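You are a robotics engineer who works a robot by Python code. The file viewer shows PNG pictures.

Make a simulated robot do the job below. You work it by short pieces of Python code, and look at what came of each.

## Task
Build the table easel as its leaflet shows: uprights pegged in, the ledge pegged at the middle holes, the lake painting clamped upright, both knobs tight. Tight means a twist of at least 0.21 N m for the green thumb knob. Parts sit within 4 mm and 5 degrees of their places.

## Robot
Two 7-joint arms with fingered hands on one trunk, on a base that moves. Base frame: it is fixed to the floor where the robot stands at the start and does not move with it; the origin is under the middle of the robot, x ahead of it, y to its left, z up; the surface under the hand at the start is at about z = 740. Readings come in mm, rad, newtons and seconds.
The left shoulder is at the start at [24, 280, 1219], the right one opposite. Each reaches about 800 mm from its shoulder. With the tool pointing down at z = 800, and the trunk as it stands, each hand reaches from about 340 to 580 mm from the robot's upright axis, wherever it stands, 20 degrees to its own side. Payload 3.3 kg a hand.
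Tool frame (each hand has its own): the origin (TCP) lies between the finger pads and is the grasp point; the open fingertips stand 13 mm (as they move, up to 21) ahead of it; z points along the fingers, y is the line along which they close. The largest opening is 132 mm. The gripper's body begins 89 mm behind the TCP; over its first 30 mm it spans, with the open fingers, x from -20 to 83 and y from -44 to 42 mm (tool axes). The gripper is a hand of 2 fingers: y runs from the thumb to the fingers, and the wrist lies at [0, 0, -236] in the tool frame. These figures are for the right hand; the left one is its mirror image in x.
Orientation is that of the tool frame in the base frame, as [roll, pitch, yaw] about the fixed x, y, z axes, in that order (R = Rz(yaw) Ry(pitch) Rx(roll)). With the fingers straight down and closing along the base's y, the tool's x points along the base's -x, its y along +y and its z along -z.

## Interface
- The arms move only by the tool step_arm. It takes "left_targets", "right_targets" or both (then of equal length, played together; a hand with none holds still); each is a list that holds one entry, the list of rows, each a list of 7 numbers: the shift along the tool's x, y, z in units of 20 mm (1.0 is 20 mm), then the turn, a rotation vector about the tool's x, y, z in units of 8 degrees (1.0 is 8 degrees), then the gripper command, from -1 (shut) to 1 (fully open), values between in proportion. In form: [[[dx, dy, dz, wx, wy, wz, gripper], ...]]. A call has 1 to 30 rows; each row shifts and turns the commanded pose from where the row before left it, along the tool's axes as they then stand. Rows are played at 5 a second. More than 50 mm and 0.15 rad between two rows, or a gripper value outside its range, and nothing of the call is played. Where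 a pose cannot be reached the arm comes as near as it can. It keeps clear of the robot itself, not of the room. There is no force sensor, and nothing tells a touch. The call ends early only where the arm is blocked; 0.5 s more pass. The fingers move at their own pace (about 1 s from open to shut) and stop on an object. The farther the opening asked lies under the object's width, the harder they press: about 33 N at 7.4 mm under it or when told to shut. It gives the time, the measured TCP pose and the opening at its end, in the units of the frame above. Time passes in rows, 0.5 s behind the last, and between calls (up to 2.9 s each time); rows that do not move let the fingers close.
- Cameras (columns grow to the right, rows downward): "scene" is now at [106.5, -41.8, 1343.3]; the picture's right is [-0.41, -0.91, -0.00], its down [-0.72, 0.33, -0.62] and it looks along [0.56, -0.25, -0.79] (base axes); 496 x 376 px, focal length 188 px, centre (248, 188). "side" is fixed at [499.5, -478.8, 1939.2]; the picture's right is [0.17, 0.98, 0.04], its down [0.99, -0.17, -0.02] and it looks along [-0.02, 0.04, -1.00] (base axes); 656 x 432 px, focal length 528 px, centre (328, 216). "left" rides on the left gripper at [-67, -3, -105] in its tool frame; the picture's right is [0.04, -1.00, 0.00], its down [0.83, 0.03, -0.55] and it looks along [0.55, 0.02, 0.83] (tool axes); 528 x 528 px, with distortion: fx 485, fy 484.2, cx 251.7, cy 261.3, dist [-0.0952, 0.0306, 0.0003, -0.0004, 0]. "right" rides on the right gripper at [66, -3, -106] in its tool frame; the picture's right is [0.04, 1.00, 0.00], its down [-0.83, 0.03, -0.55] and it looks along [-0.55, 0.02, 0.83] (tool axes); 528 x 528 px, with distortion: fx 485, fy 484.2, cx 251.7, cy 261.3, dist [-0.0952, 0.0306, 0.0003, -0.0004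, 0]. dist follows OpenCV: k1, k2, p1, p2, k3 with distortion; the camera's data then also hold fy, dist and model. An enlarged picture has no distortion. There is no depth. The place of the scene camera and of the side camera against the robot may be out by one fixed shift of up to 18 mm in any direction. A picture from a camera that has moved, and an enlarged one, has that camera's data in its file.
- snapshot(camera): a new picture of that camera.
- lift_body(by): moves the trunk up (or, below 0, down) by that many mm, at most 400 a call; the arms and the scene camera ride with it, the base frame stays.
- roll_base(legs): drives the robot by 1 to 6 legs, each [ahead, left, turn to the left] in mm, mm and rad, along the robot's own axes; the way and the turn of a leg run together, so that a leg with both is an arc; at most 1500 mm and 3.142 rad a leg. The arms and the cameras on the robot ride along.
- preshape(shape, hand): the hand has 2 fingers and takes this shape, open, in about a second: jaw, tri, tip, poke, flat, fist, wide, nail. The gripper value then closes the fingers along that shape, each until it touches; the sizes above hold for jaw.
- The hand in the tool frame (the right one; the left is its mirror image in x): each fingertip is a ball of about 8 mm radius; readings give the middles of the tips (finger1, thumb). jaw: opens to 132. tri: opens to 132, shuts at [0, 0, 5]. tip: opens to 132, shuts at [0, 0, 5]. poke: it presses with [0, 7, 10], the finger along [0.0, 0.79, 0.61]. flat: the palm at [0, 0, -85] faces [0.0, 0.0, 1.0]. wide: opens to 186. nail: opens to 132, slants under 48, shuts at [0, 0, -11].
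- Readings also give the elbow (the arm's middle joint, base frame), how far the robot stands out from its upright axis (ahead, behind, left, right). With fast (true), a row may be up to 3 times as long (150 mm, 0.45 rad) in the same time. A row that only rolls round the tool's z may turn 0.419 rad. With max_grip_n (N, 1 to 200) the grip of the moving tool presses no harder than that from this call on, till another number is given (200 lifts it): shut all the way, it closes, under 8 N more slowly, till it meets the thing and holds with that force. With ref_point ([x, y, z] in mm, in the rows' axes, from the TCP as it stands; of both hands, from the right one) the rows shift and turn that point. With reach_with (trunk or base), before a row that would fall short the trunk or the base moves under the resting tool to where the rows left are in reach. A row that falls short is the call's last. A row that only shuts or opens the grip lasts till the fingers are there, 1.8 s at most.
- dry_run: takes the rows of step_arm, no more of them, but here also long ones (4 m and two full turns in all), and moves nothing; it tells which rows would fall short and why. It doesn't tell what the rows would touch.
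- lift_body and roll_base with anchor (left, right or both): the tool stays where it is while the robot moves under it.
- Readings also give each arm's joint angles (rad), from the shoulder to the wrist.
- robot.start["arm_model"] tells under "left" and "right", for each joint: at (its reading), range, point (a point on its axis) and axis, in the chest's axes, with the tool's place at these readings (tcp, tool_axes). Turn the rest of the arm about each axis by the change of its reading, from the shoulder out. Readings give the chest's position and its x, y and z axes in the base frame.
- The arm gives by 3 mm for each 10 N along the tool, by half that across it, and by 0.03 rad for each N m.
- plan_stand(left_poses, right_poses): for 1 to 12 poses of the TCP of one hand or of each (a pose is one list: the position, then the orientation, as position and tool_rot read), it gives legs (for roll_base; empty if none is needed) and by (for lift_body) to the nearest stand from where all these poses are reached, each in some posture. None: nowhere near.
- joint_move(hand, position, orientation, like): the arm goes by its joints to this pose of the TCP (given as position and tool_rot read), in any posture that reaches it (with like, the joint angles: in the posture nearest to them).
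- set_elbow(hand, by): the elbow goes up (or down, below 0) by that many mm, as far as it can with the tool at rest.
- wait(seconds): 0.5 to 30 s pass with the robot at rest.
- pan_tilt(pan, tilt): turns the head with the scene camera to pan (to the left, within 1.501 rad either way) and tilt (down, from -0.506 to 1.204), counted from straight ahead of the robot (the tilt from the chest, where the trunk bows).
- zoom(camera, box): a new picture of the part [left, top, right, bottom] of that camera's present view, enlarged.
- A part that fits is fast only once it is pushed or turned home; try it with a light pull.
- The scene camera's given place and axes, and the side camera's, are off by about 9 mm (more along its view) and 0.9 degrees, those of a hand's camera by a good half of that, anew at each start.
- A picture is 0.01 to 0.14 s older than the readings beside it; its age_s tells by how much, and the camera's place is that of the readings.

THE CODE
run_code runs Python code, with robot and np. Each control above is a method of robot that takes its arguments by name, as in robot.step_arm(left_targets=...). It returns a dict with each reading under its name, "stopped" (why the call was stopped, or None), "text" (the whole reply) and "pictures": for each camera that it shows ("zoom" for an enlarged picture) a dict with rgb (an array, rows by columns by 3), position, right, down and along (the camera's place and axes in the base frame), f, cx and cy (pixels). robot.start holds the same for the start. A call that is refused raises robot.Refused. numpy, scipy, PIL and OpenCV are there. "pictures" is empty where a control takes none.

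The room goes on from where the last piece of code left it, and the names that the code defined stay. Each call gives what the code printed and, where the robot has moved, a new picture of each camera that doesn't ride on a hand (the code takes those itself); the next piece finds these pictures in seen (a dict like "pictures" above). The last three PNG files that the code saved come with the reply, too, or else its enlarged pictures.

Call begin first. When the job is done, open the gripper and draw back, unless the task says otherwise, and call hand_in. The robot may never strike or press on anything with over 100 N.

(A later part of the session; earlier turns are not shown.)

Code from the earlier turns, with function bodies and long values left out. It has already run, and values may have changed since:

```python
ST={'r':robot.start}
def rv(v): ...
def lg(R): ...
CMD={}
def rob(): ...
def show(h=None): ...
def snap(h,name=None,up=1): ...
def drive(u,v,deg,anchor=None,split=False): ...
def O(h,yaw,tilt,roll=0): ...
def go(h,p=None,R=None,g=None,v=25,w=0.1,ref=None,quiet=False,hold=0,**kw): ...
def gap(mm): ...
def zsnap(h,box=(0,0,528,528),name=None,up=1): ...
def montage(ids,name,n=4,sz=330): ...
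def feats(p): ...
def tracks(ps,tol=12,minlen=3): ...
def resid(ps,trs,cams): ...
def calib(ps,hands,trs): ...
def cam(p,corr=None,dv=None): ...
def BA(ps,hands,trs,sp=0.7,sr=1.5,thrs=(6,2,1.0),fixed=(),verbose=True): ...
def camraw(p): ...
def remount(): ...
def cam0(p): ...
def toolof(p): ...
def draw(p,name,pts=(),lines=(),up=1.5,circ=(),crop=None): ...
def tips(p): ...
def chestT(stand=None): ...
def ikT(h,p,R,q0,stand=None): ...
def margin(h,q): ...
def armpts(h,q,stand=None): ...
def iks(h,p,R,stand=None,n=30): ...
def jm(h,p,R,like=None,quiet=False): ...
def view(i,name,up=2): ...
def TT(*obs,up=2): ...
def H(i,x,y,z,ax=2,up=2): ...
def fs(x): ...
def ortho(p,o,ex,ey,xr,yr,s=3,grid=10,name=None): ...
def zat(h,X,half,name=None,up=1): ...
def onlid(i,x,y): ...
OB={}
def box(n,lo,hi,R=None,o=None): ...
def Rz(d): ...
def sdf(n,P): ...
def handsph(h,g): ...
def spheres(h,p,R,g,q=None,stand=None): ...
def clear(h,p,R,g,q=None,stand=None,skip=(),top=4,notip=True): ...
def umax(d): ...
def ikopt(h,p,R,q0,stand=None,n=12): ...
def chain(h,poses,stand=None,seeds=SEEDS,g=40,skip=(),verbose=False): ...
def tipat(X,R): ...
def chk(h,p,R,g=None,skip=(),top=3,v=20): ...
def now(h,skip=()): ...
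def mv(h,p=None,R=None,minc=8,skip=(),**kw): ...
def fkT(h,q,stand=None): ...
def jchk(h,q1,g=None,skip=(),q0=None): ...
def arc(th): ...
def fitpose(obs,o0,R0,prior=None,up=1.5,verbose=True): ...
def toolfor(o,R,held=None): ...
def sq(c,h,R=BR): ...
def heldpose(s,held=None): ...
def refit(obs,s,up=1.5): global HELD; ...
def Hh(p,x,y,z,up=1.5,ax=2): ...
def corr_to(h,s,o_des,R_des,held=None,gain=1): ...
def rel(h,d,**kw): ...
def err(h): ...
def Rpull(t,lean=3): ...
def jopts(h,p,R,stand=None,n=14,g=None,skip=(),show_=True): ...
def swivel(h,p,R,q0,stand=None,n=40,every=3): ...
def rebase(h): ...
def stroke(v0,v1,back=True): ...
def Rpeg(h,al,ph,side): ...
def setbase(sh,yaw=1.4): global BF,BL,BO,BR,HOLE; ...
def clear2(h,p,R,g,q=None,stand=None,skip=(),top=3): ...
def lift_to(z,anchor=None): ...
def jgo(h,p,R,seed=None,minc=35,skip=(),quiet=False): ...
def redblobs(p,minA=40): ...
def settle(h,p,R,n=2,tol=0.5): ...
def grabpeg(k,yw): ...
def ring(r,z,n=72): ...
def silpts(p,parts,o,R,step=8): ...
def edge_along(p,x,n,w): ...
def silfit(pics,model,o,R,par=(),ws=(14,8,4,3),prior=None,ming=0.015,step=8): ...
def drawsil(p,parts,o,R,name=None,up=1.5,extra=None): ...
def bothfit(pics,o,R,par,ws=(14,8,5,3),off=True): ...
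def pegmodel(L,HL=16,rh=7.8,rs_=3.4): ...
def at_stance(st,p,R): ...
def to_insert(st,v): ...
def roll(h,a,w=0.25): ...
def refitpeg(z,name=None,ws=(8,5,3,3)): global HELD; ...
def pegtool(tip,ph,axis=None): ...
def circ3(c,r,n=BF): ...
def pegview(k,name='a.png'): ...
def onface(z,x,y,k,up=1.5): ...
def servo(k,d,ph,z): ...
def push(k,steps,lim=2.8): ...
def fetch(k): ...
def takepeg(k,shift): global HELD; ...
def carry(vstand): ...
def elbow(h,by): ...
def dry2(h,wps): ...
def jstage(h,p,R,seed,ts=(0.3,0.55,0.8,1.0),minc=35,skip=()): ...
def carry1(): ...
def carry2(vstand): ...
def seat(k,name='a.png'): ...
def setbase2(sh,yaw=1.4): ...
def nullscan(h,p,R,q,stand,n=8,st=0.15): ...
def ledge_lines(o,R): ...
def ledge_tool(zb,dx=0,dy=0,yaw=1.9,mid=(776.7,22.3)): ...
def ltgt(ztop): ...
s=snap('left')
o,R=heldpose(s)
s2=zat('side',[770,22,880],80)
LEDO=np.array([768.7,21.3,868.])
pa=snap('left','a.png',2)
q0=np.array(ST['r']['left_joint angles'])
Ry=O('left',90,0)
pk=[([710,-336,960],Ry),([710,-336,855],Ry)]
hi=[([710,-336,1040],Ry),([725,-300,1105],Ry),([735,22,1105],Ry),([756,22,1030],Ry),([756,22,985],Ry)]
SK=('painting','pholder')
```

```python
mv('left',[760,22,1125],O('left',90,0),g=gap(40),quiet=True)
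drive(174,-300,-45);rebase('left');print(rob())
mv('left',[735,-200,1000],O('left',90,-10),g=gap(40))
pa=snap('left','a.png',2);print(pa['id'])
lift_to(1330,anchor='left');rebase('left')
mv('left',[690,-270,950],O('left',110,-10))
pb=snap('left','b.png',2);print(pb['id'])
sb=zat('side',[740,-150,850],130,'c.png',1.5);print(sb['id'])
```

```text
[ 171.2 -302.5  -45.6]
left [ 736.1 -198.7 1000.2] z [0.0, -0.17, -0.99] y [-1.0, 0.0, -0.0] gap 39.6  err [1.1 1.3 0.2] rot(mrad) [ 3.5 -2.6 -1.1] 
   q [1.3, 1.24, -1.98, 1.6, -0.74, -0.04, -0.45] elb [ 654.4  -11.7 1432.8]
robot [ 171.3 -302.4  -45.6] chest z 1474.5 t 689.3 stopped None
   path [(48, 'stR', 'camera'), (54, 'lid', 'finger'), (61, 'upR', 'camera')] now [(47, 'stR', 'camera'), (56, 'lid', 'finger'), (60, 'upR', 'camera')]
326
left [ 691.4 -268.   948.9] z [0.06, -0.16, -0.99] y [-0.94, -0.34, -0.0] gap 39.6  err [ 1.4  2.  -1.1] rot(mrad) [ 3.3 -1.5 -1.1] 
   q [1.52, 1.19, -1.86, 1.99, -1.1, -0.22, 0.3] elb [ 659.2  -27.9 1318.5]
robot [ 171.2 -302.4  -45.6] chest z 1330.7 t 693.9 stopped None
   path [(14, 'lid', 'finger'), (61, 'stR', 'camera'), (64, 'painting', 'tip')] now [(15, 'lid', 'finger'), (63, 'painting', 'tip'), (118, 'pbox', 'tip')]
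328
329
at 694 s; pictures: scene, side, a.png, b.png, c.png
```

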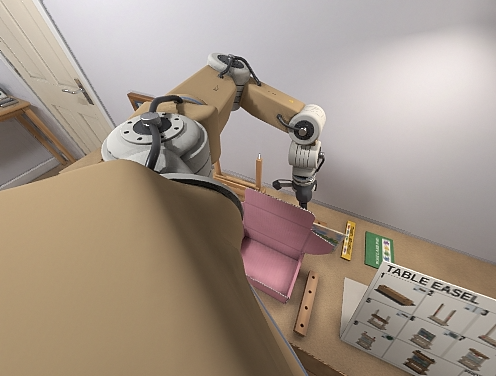

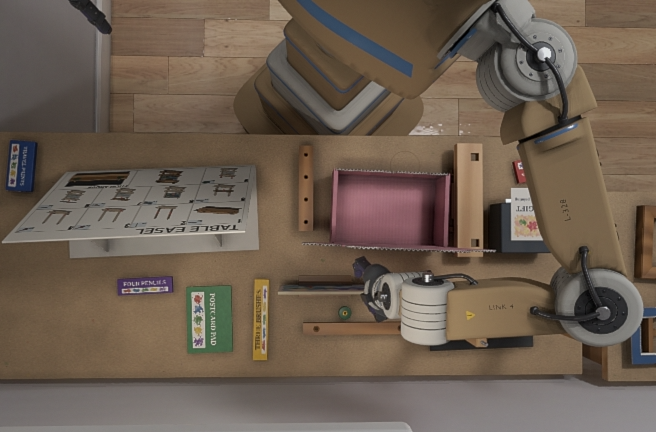

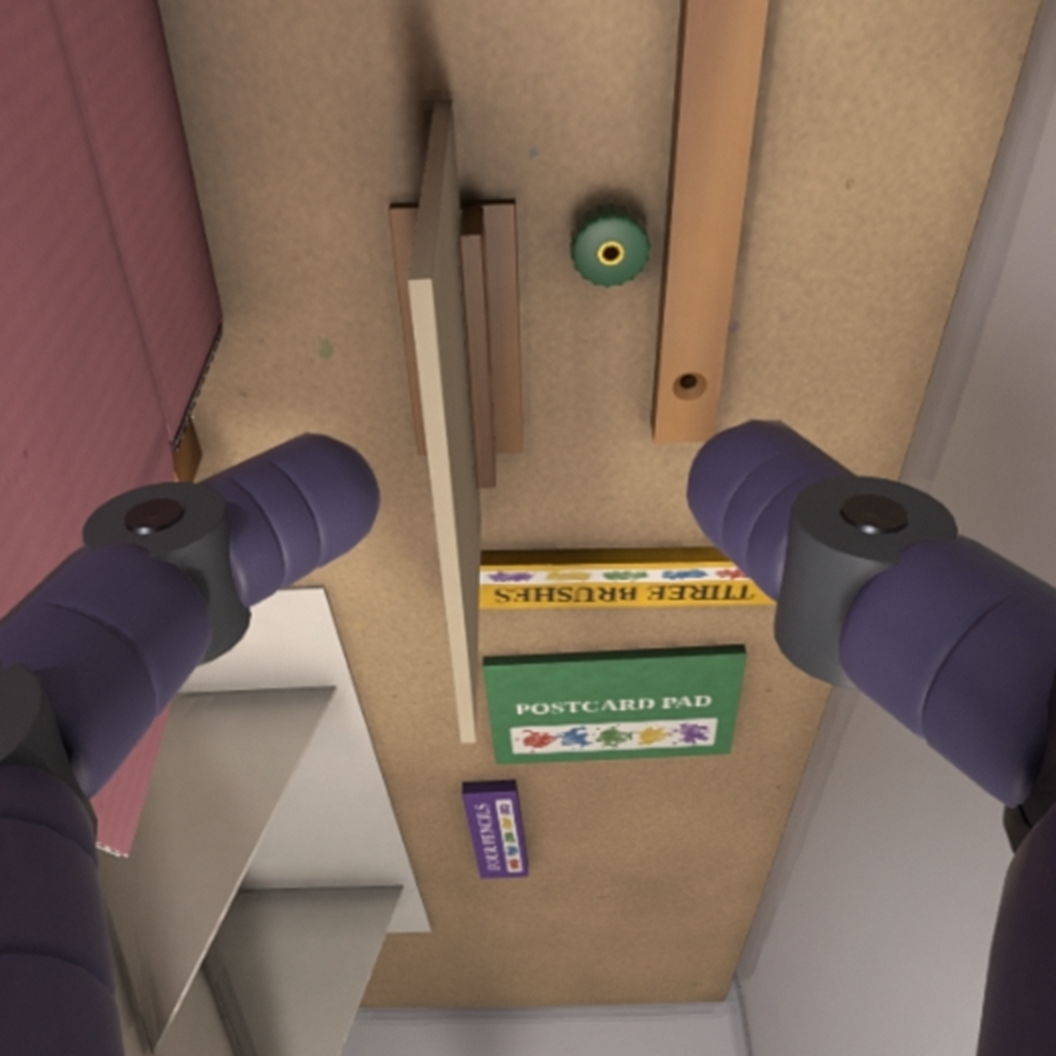

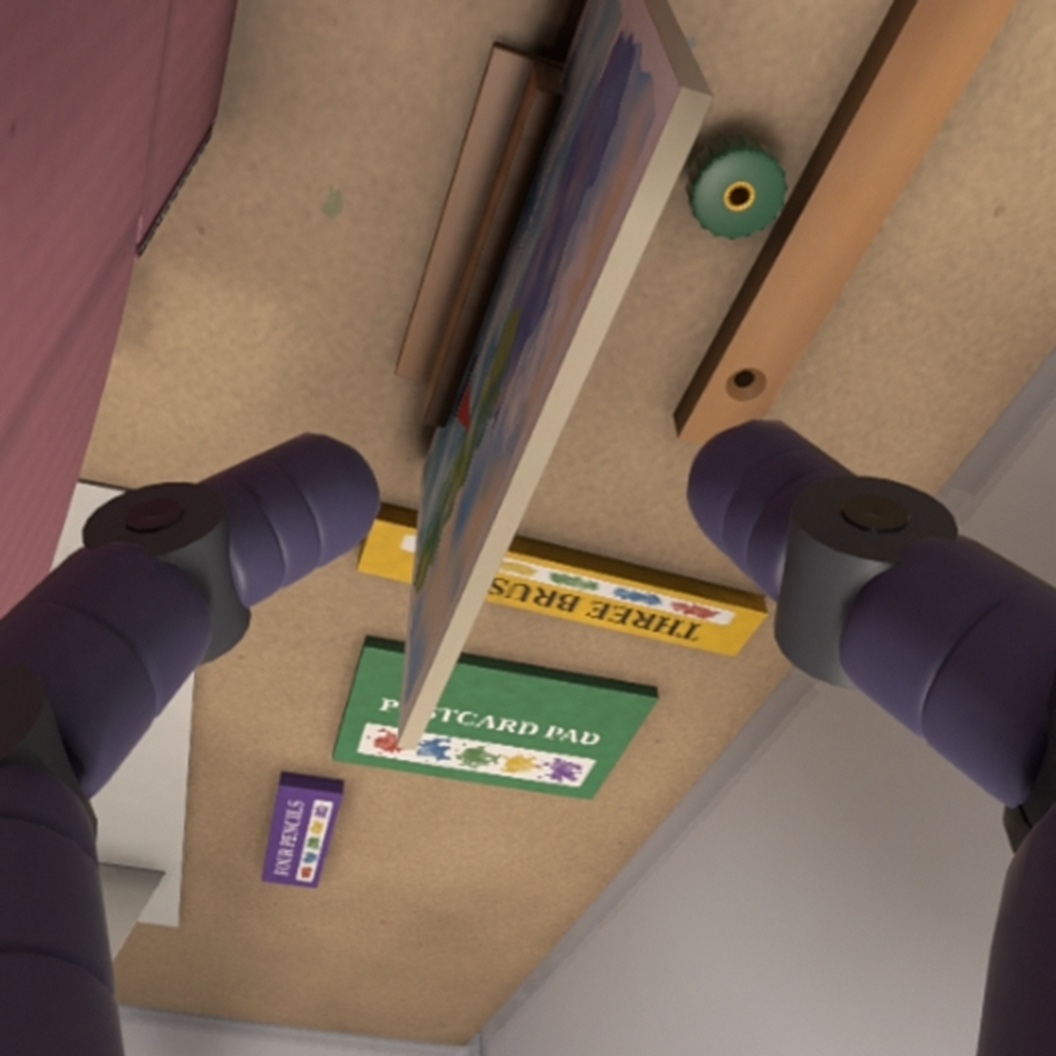

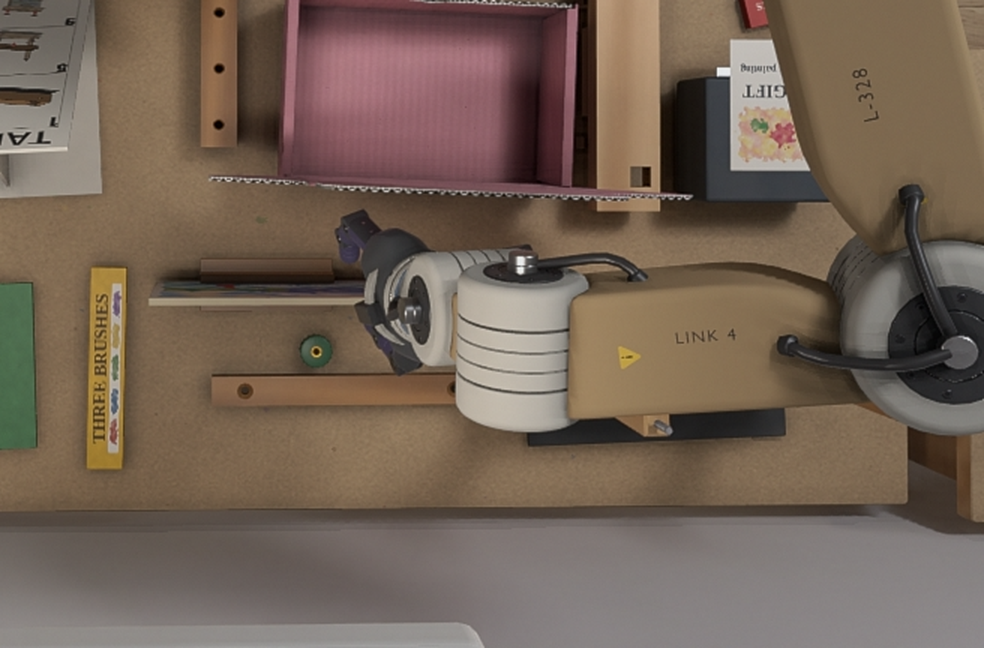

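```python
D=dict(nf=[(326,410,281),(328,681,86)],nb=[(326,431,279),(328,711,95)],ff=[(326,460,742),(328,398,746)],fb=[(326,475,742),(328,415,750)],knobA=[(326,610,253),(328,739,195)],barH=[(326,689,385),(328,746,384)])
for k,o in D.items(): print(k,*TT(*o))
print('bottom near corner',H(326,434,102,-235.7,ax=1),H(326,451,101,-235.7,ax=1))
print('holder wall top',H(326,463,236,-276,ax=1),H(326,482,235,-276,ax=1),H(326,483,204,-276,ax=1))
```

```text
nf [ 708.8 -235.9  873.6] [0.2 0.2]
nb [ 714.  -235.5  873.7] [0.2 0.2]
ff [ 708.3 -429.   876.8] [0.1 0.1]
fb [ 713.9 -431.1  875.5] [0.2 0.2]
knobA [ 769.2 -289.   761.4] [0.1 0.1]
barH [ 804.3 -351.8  758.2] [0.2 0.2]
bottom near corner [ 708.2 -235.7  749.5] [ 714.1 -235.7  749.2]
holder wall top [ 716.3 -276.   770.2] [ 723. -276.  770.] [ 723.  -276.   744.7]
at 694 s; pictures: none, as the robot has not moved
```

```python
PC=np.array([711.2,-335.6,855.]);Ry=O('left',90,0)
box('painting',[708.3,-435.6,748],[714.2,-235.6,873.5])
mv('left',tipat(PC+[0,0,45],Ry),Ry,g=gap(22),quiet=True)
s=settle('left',tipat(PC+[0,0,45],Ry),Ry)
mv('left',CMD['left'][0]+[0,0,-45],v=12,minc=4)
s=snap('left','a.png',1.2);print(toolof(s)[0]-tipat(PC,Ry))
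go('left',g=-1,hold=4,max_grip_n=18)
s0=snap('left');tp,tR=toolof(s0)
PO0=np.array([711.2,-335.6,873.3]);HELD=(tR.T@(PO0-tp),tR.T@np.eye(3))
def paint_lines(o,R):
    f=lambda P:[o+R@np.array(p,float) for p in P]
    return [f([(x,-100,0),(x,100,0),(x,100,-125),(x,-100,-125),(x,-100,0)]) for x in(-2.75,2.75)]
del OB['painting']
rel('left',[0,0,30],v=6,quiet=True);print(err('left'))
mv('left',CMD['left'][0]+[0,0,50],v=15)
s=snap('left');o,R=heldpose(s);draw(s,'b.png',lines=paint_lines(o,R),up=1.5)
s2=zat('side',o+[0,0,-60],70);draw(s2,'c.png',lines=paint_lines(o,R),up=1.5);
```

```text
left [ 712.2 -336.1  860.5] z [-0.01, -0.0, -1.0] y [-1.0, 0.01, 0.01] gap 20.9  err [ 1.6  1.4 -0.9] rot(mrad) [-0.5 -0.6 -5. ] 
   q [1.37, 0.69, -1.96, 1.33, -1.02, -0.03, -0.13] elb [ 668.2 -166.2 1273. ]
robot [ 171.3 -302.4  -45.6] chest z 1332.5 t 698.2 stopped None
   path [(7, 'painting', 'tip'), (40, 'lid', 'finger'), (71, 'pbox', 'finger')] now [(6, 'painting', 'tip'), (42, 'lid', 'finger'), (72, 'pbox', 'finger')]
[ 2.2 -1.   0.4]
left [ 712.2 -336.2  860.5] z [-0.01, -0.0, -1.0] y [-1.0, 0.01, 0.01] gap 1.6  err [ 1.5  1.3 -0.9] rot(mrad) [-2.5 -0.6 -5. ] 
   q [1.37, 0.7, -1.96, 1.33, -1.02, -0.03, -0.13] elb [ 668.2 -166.2 1273. ]
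robot [ 171.3 -302.4  -45.6] chest z 1332.5 t 700.2 stopped None
[ 1.3  1.3 -0.5 -1.5 -3.6 -2. ]
left [ 712.5 -336.6  941.2] z [-0.0, -0.0, -1.0] y [-1.0, 0.01, 0.0] gap 1.6  err [ 1.9  0.9 -0.2] rot(mrad) [ 0.5 -3.6 -5. ] 
   q [1.54, 0.78, -1.89, 1.53, -1.22, -0.01, -0.04] elb [ 678.5 -148.9 1318.7]
robot [ 171.2 -302.4  -45.6] chest z 1332.5 t 702.8 stopped None
   path [(47, 'lid', 'finger'), (108, 'pbox', 'finger'), (145, 'knobA', 'tip')] now [(49, 'lid', 'finger'), (133, 'pbox', 'tip'), (152, 'wall', 'wrist')]
at 703 s; pictures: scene, side, a.png, b.png, c.png
```

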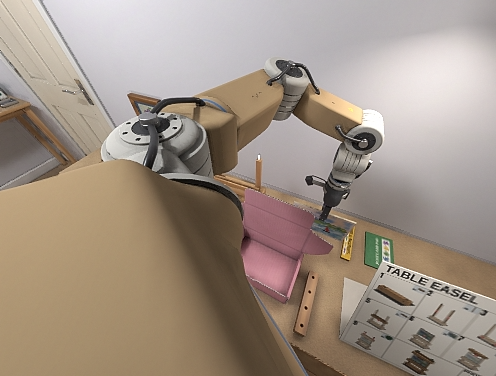

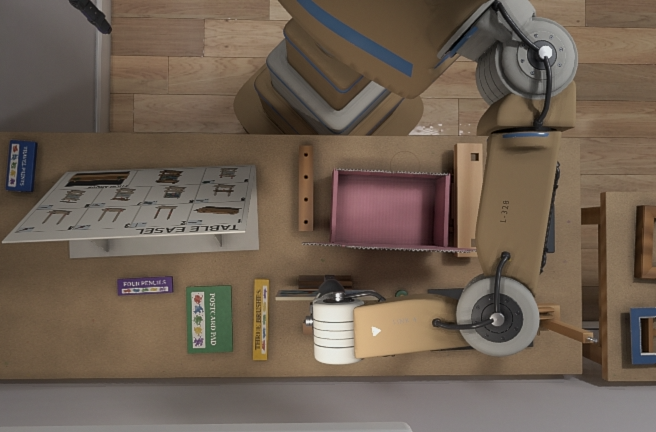

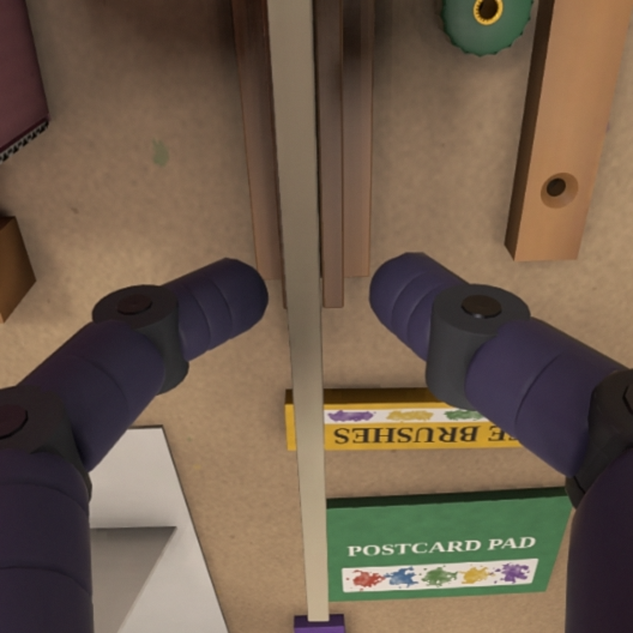

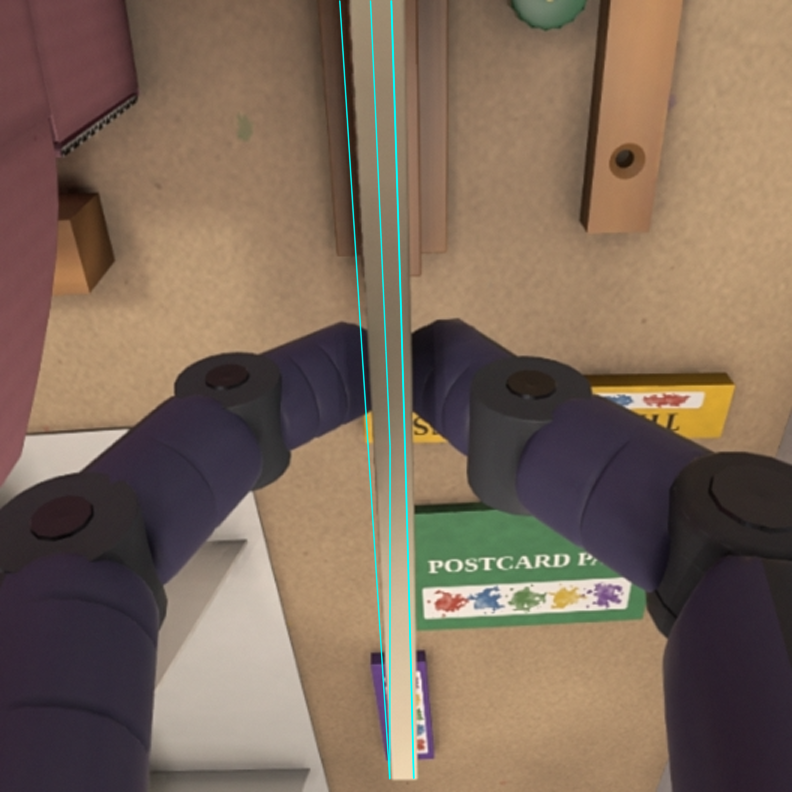

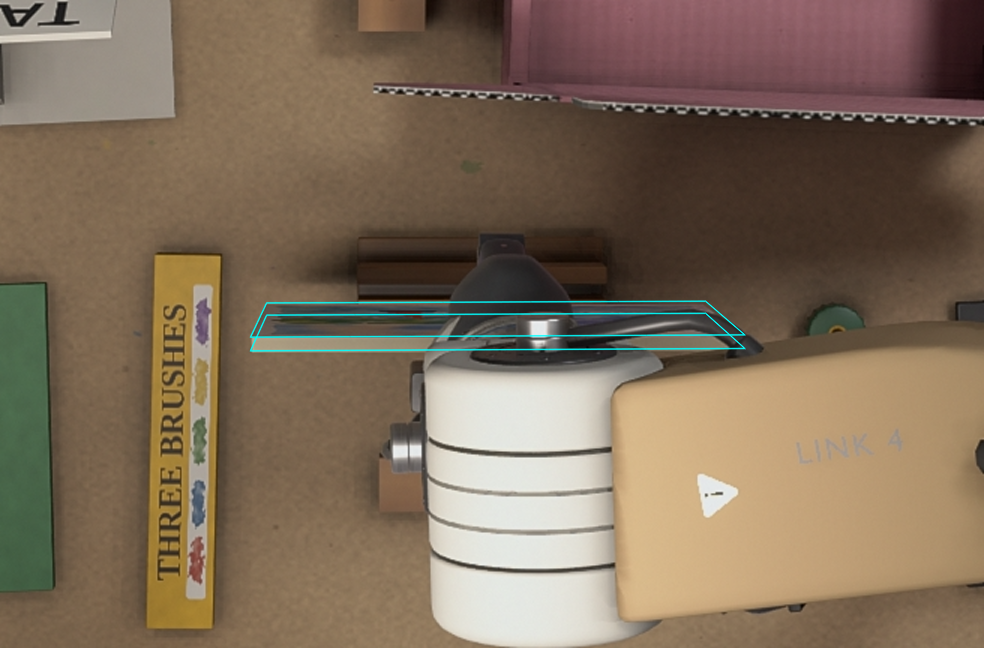

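```python
lift_to(1470);rebase('left')
mv('left',[715,-300,1108],Ry,v=15,quiet=True)
mv('left',[722,21,1108],O('left',91.5,0),v=20,quiet=True)
mv('left',[740,21,1030],v=15)
s=snap('left');o,R=heldpose(s);print(o,np.degrees(lg(R)));draw(s,'a.png',lines=paint_lines(o,R)+ledge_lines(LEDO,Rz(1.6)),up=2)
s2=zat('side',o+[0,0,-60],70);draw(s2,'b.png',lines=paint_lines(o,R)+ledge_lines(LEDO,Rz(1.6)),up=1.5);print(s['id'],s2['id'])
```

```text
left [ 737.5   20.4 1032. ] z [-0.0, -0.0, -1.0] y [-1.0, -0.03, 0.0] gap 1.6  err [-2.5 -0.6  2. ] rot(mrad) [-4.   1.5  3.3] 
   q [1.31, 1.67, -1.96, 1.55, -0.92, 0.04, -0.87] elb [ 589.2   93.1 1459.7]
robot [ 171.3 -302.4  -45.6] chest z 1469.2 t 712.5 stopped None
   path [(74, 'stL', 'camera'), (78, 'upL', 'finger'), (78, 'upR', 'finger')] now [(76, 'stL', 'camera'), (77, 'upR', 'finger'), (79, 'upL', 'finger')]
[ 735.8   21.5 1044.8] [ 0.  -0.2  2.1]
338 339
at 712 s; pictures: scene, side, a.png, b.png
```

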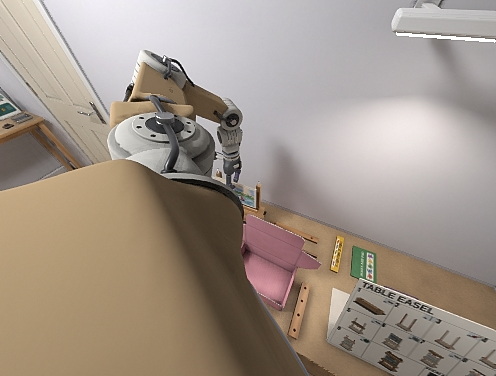

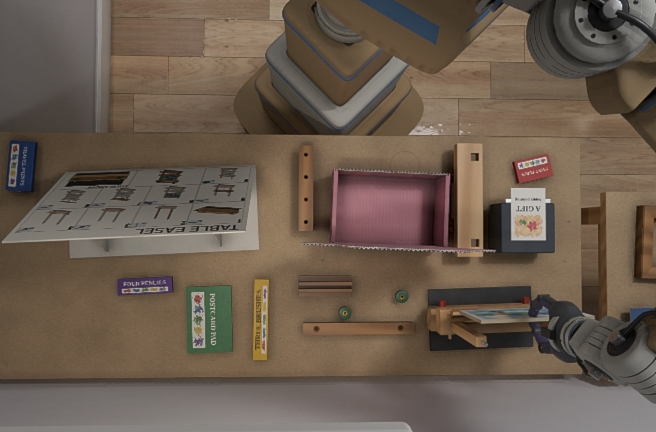

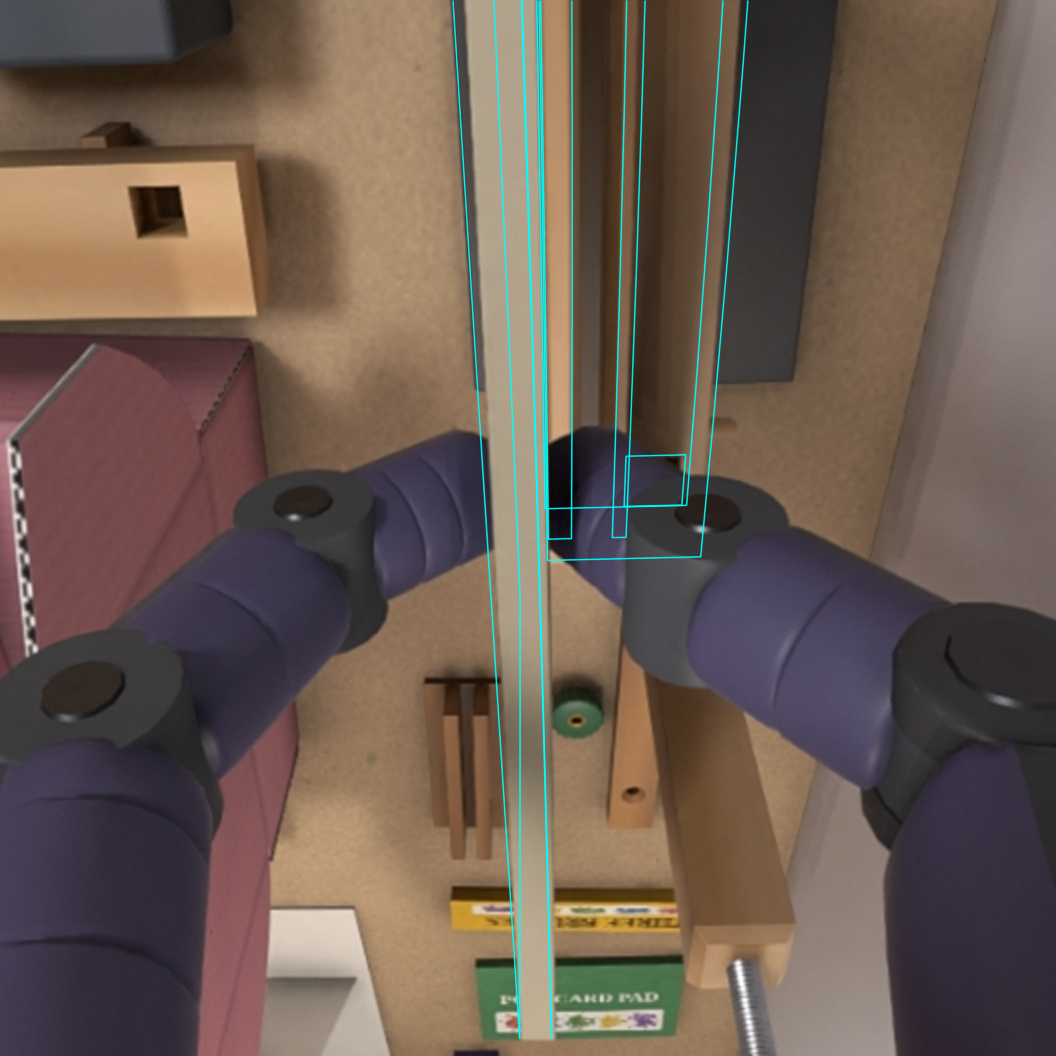

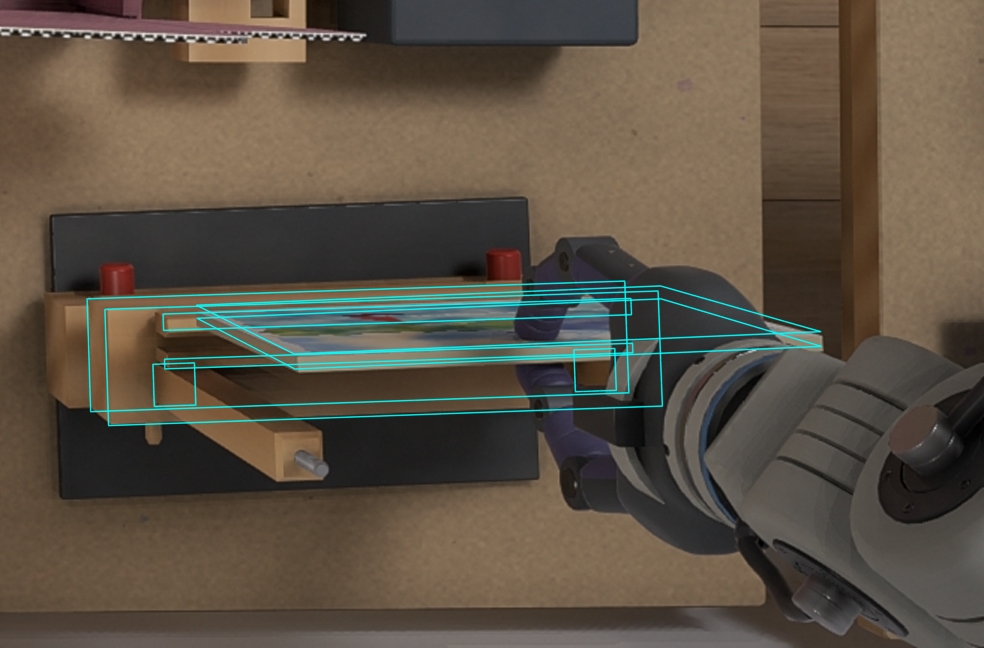

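```python
tp,tR=toolof(s);o,R=heldpose(s);HELD=(tR.T@(o+[0.8,0,0]-tp),tR.T@Rz(-0.4)@R)
def ptool(zb,s,du=0,dv=0,yaw=1.6): return corr_to('left',s,np.array([756.2+du,21.5+dv,zb+125]),Rz(yaw))
go('left',*ptool(905,s),v=10,quiet=True)
s=snap('left');go('left',*ptool(892,s),v=6)
s=snap('left');o,R=heldpose(s);print(o,np.degrees(lg(R)))
s2=zat('side',[758,-70,890],22);draw(s2,'a.png',up=1.5);draw(s2,'b.png',lines=paint_lines(o,R)+ledge_lines(LEDO,Rz(1.6))[-2:],up=1.5)
s3=zat('side',[756,22,930],60);draw(s3,'c.png',up=1.5);
```

```text
left [ 759.2   21.4 1004.9] z [-0.0, 0.0, -1.0] y [-1.0, -0.03, 0.0] gap 1.7  err [-0.3  0.1  2.2] rot(mrad) [ 4.1 -5.5  8.4] 
   q [1.24, 1.54, -2.02, 1.37, -0.8, 0.13, -0.87] elb [ 612.4   64.8 1448.3]
robot [ 171.3 -302.4  -45.6] chest z 1469.2 t 714.4 stopped None
[ 758.1   21.8 1017.3] [ 0.5 -0.1  1.8]
at 716 s; pictures: scene, side, a.png, b.png, c.png
```

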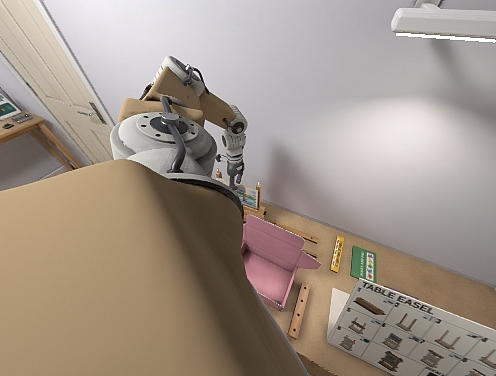

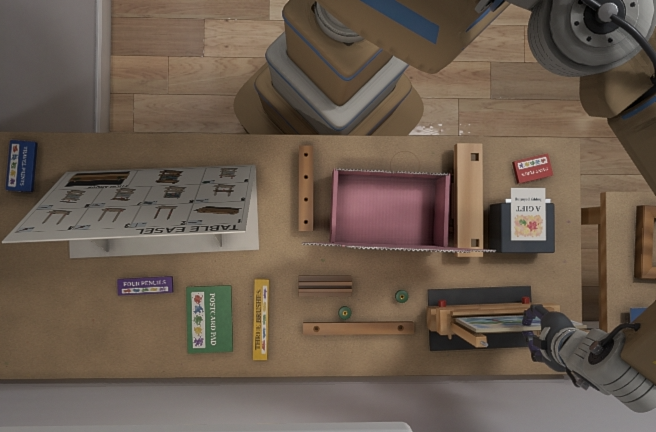

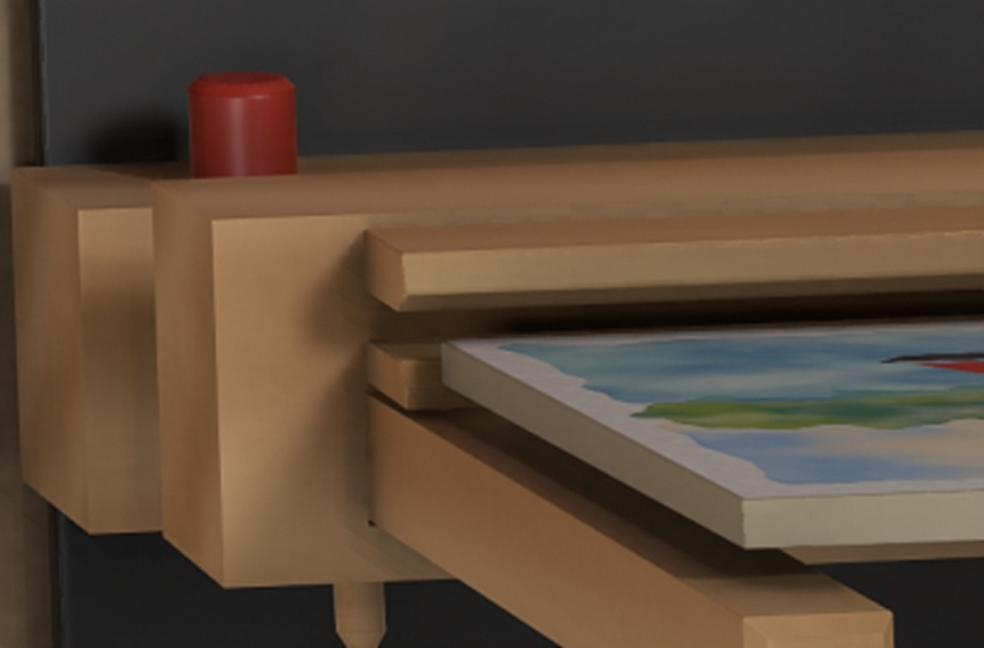

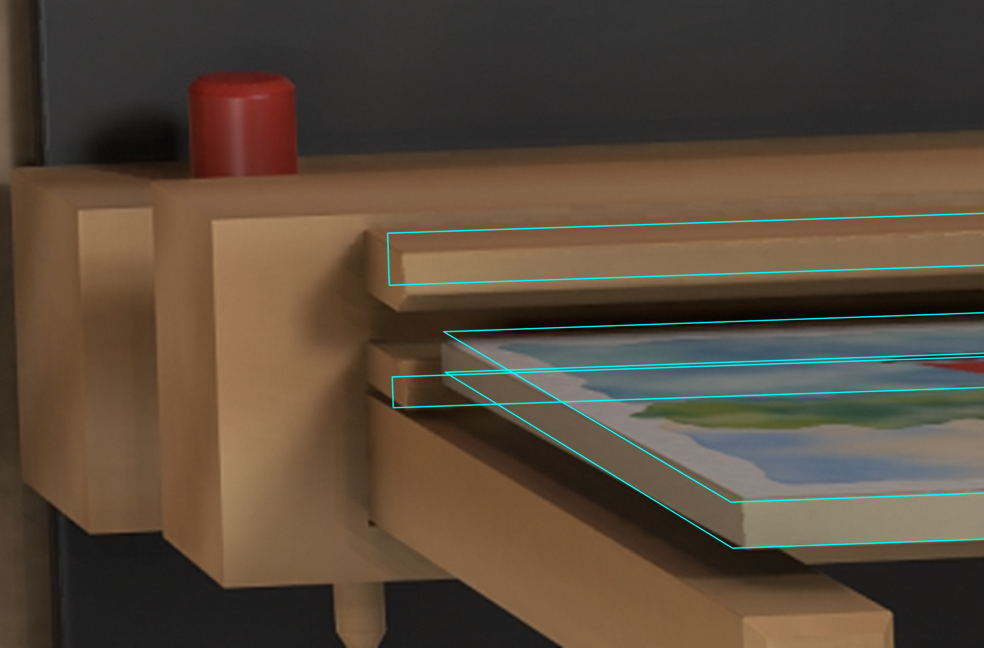

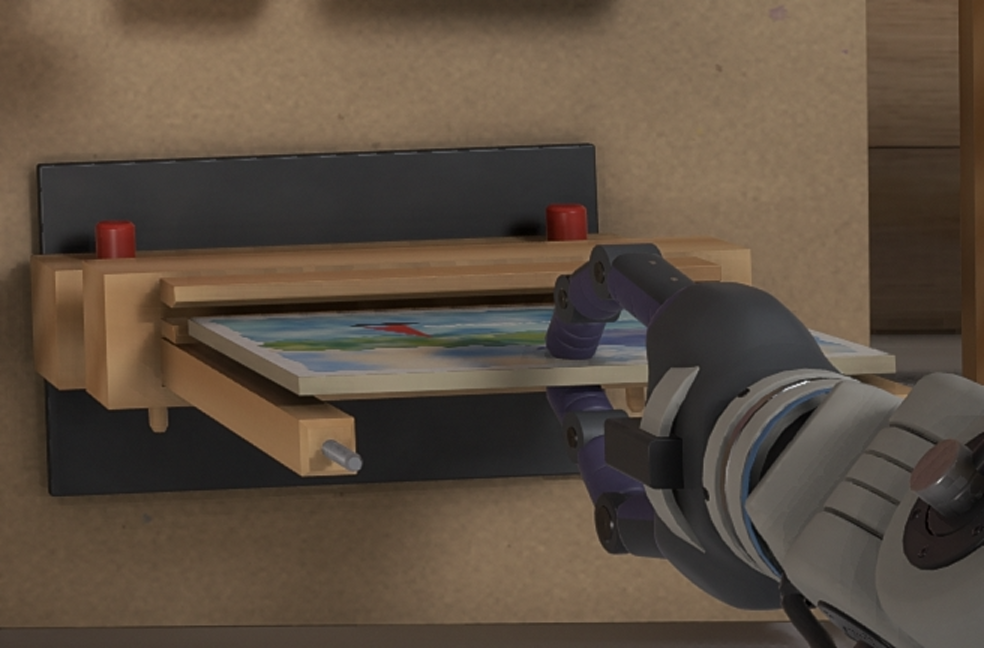

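```python
tp,tR=toolof(s);HELD=(tR.T@(o+[0,1,0]-tp),tR.T@rv([0,np.radians(-0.7),0])@R)
o,R=heldpose(s);cb=o+R@[0,-100,-125];print('bottom corner now',cb)
gc=cb[0]-2.3-100*np.sin(np.radians(1.6));print('groove u',gc)
def ptool(zb,s,du=0,dv=0,yaw=1.6): return corr_to('left',s,np.array([gc+du,22.3+dv,zb+125]),Rz(yaw))
go('left',*ptool(889,s),v=3,quiet=True)
s=snap('left');o,R=heldpose(s);print(o,np.degrees(lg(R)))
s2=zat('side',[758,-70,890],22);draw(s2,'a.png',up=1.5)
draw(s,'b.png',up=1.5);
```

```text
bottom corner now [762.9 -76.2 891.5]
groove u 757.7732282232571
[ 756.6   22.9 1016.8] [-0.5  0.2  1.3]
at 720 s; pictures: scene, side, a.png, b.png
```

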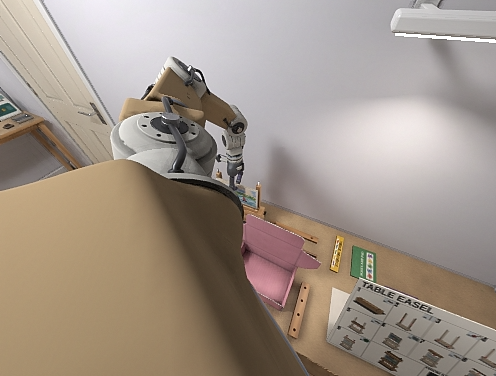

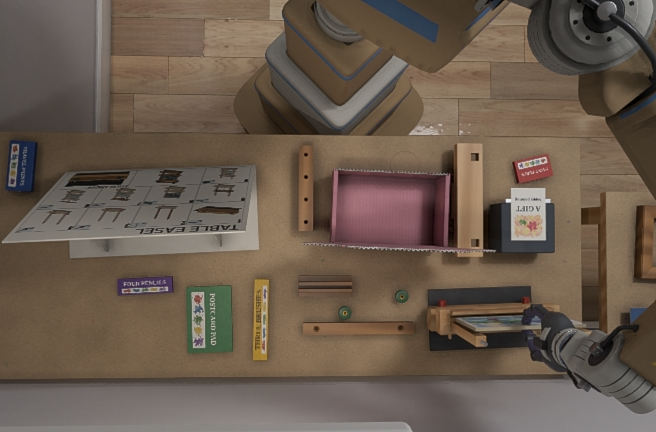

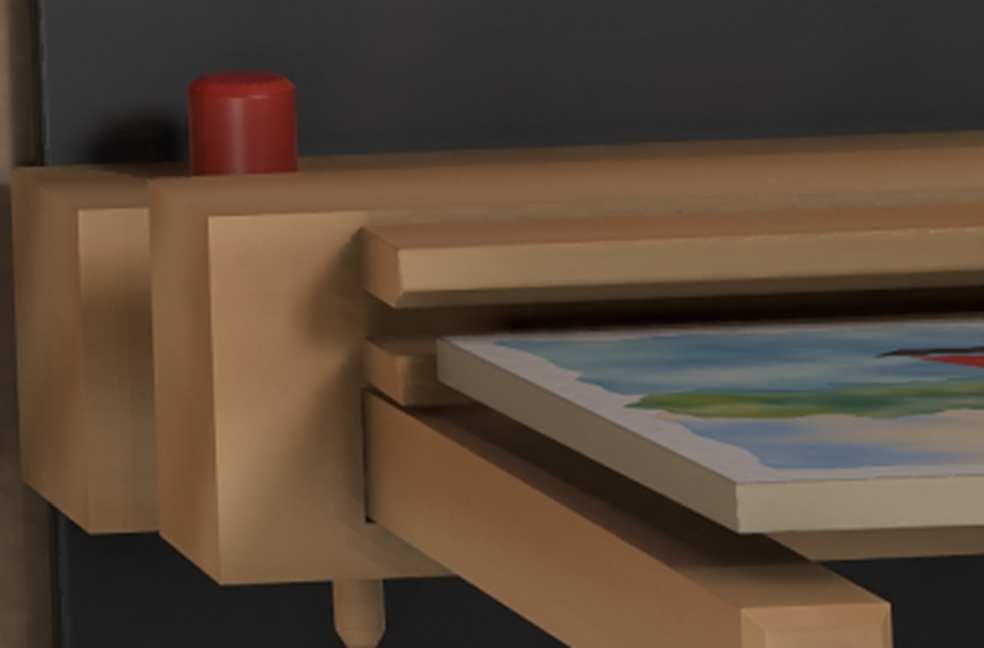

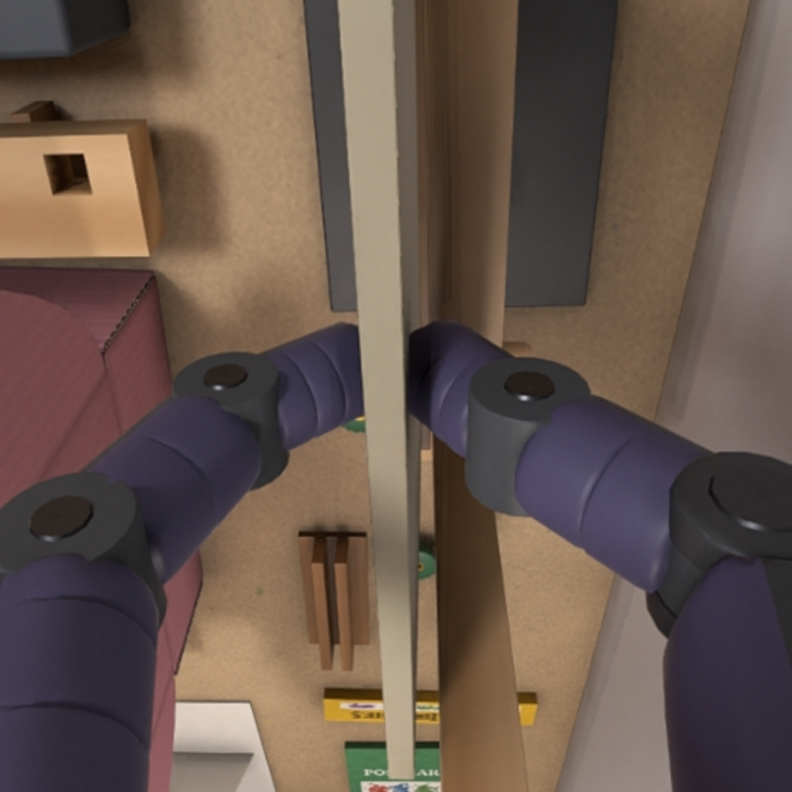

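```python
print(err('left'))
rel('left',[0,0,7],v=4,quiet=True);rel('left',[-2.5,0,0],quiet=True);print(err('left'))
s=snap('left');o,R=heldpose(s);print(o,np.degrees(lg(R)))
s2=zat('side',[758,-70,890],22);draw(s2,'a.png',up=1.5)
draw(s,'b.png',up=1.5);
```

```text
[-1.5 -0.1  4.1 -6.1 -0.7  1.1]
[-1.2 -0.6  1.1  1.9 -1.6  3.1]
[ 754.2   22.4 1020.1] [-0.2  0.2  1.4]
at 725 s; pictures: scene, side, a.png, b.png
```

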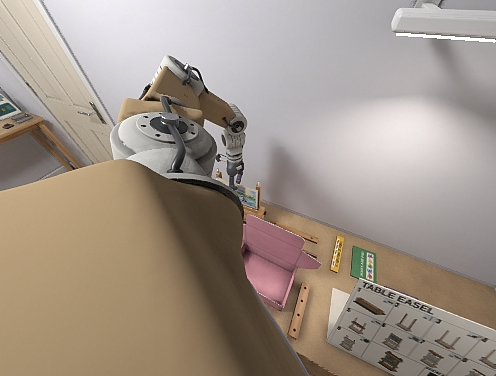

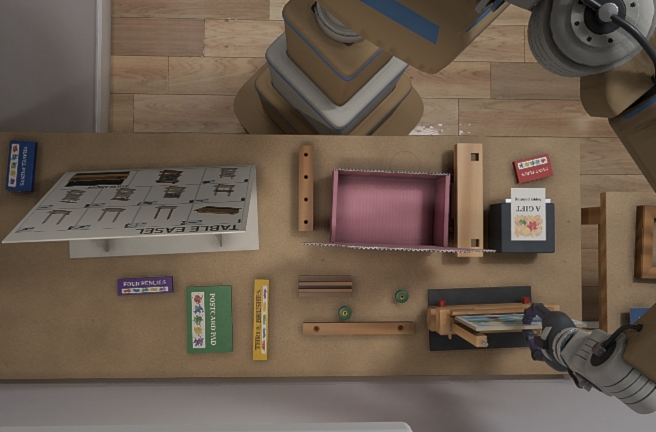

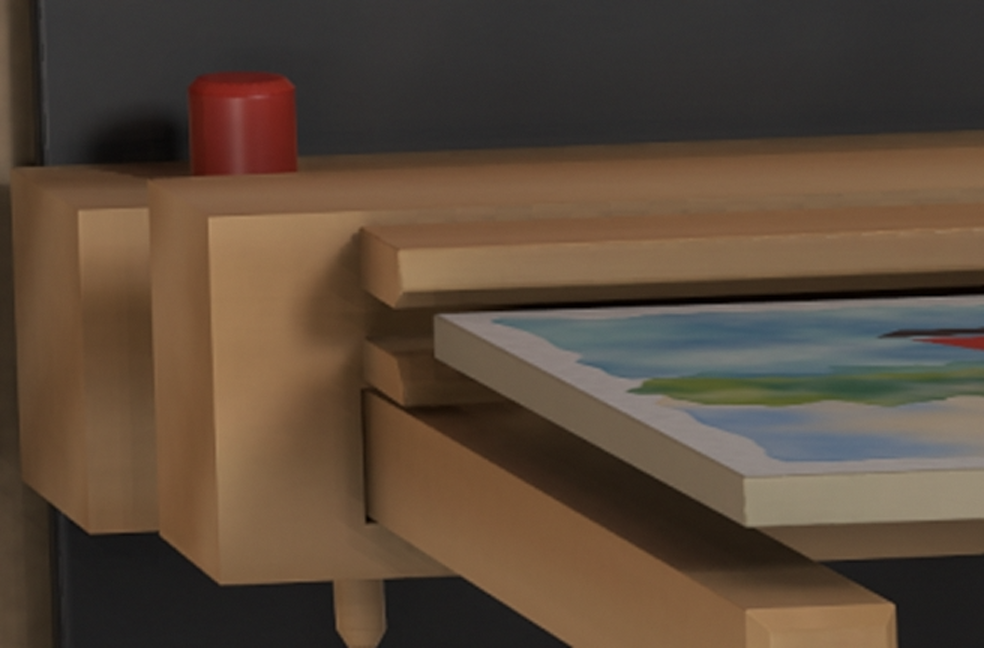

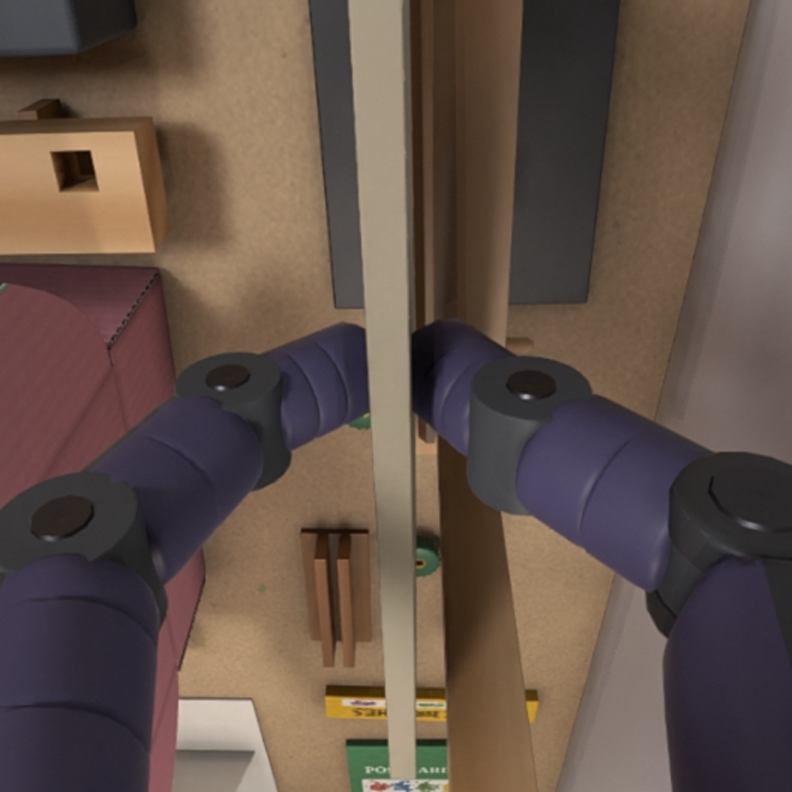

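```python
rel('left',[0.4,0,0],quiet=True)
for k in range(12):
    rel('left',[0,0,-3],v=2,quiet=True);e=err('left');print(k,np.round(heldpose(snap('left'))[0],1),np.round(e,1))
    if e[2]>3.2: break
s=snap('left');o,R=heldpose(s);print(o,np.degrees(lg(R)))
s2=zat('side',[758,-70,890],22);draw(s2,'a.png',up=1.5)
s3=zat('side',[756,22,930],60);draw(s3,'c.png',up=1.5);
```

```text
0 [ 754.5   22.5 1019.1] [-1.9  0.7  2.3  1.9 -1.6  3.1]
1 [ 754.4   23.  1014.3] [-1.9  0.5  1.8  1.9 -1.6  3.1]
2 [ 754.8   22.9 1011.1] [-0.2 -0.1  1.  -0.1 -1.6  3.1]
3 [ 754.7   21.8 1007.7] [-1.1 -0.4  0.5  1.9 -1.6  3.1]
4 [ 753.7   22.7 1005.7] [-2.   0.3  2.1  1.9 -1.6  3.1]
5 [ 753.6   22.5 1002.4] [-1.9  0.3  1.1  1.9 -1.6  3.1]
6 [753.9  21.1 998.9] [-2.4 -1.9  0.7  1.9 -1.6  3.1]
7 [753.7  22.6 997.5] [-1.8 -0.8  2.8  0.9 -1.6  5.1]
8 [753.6  21.4 997. ] [-2.6 -1.   5.3  2.9 -0.6  5.1]
[753.6  21.4 997. ] [-0.1  0.2  1.5]
at 732 s; pictures: scene, side, a.png, c.png
```

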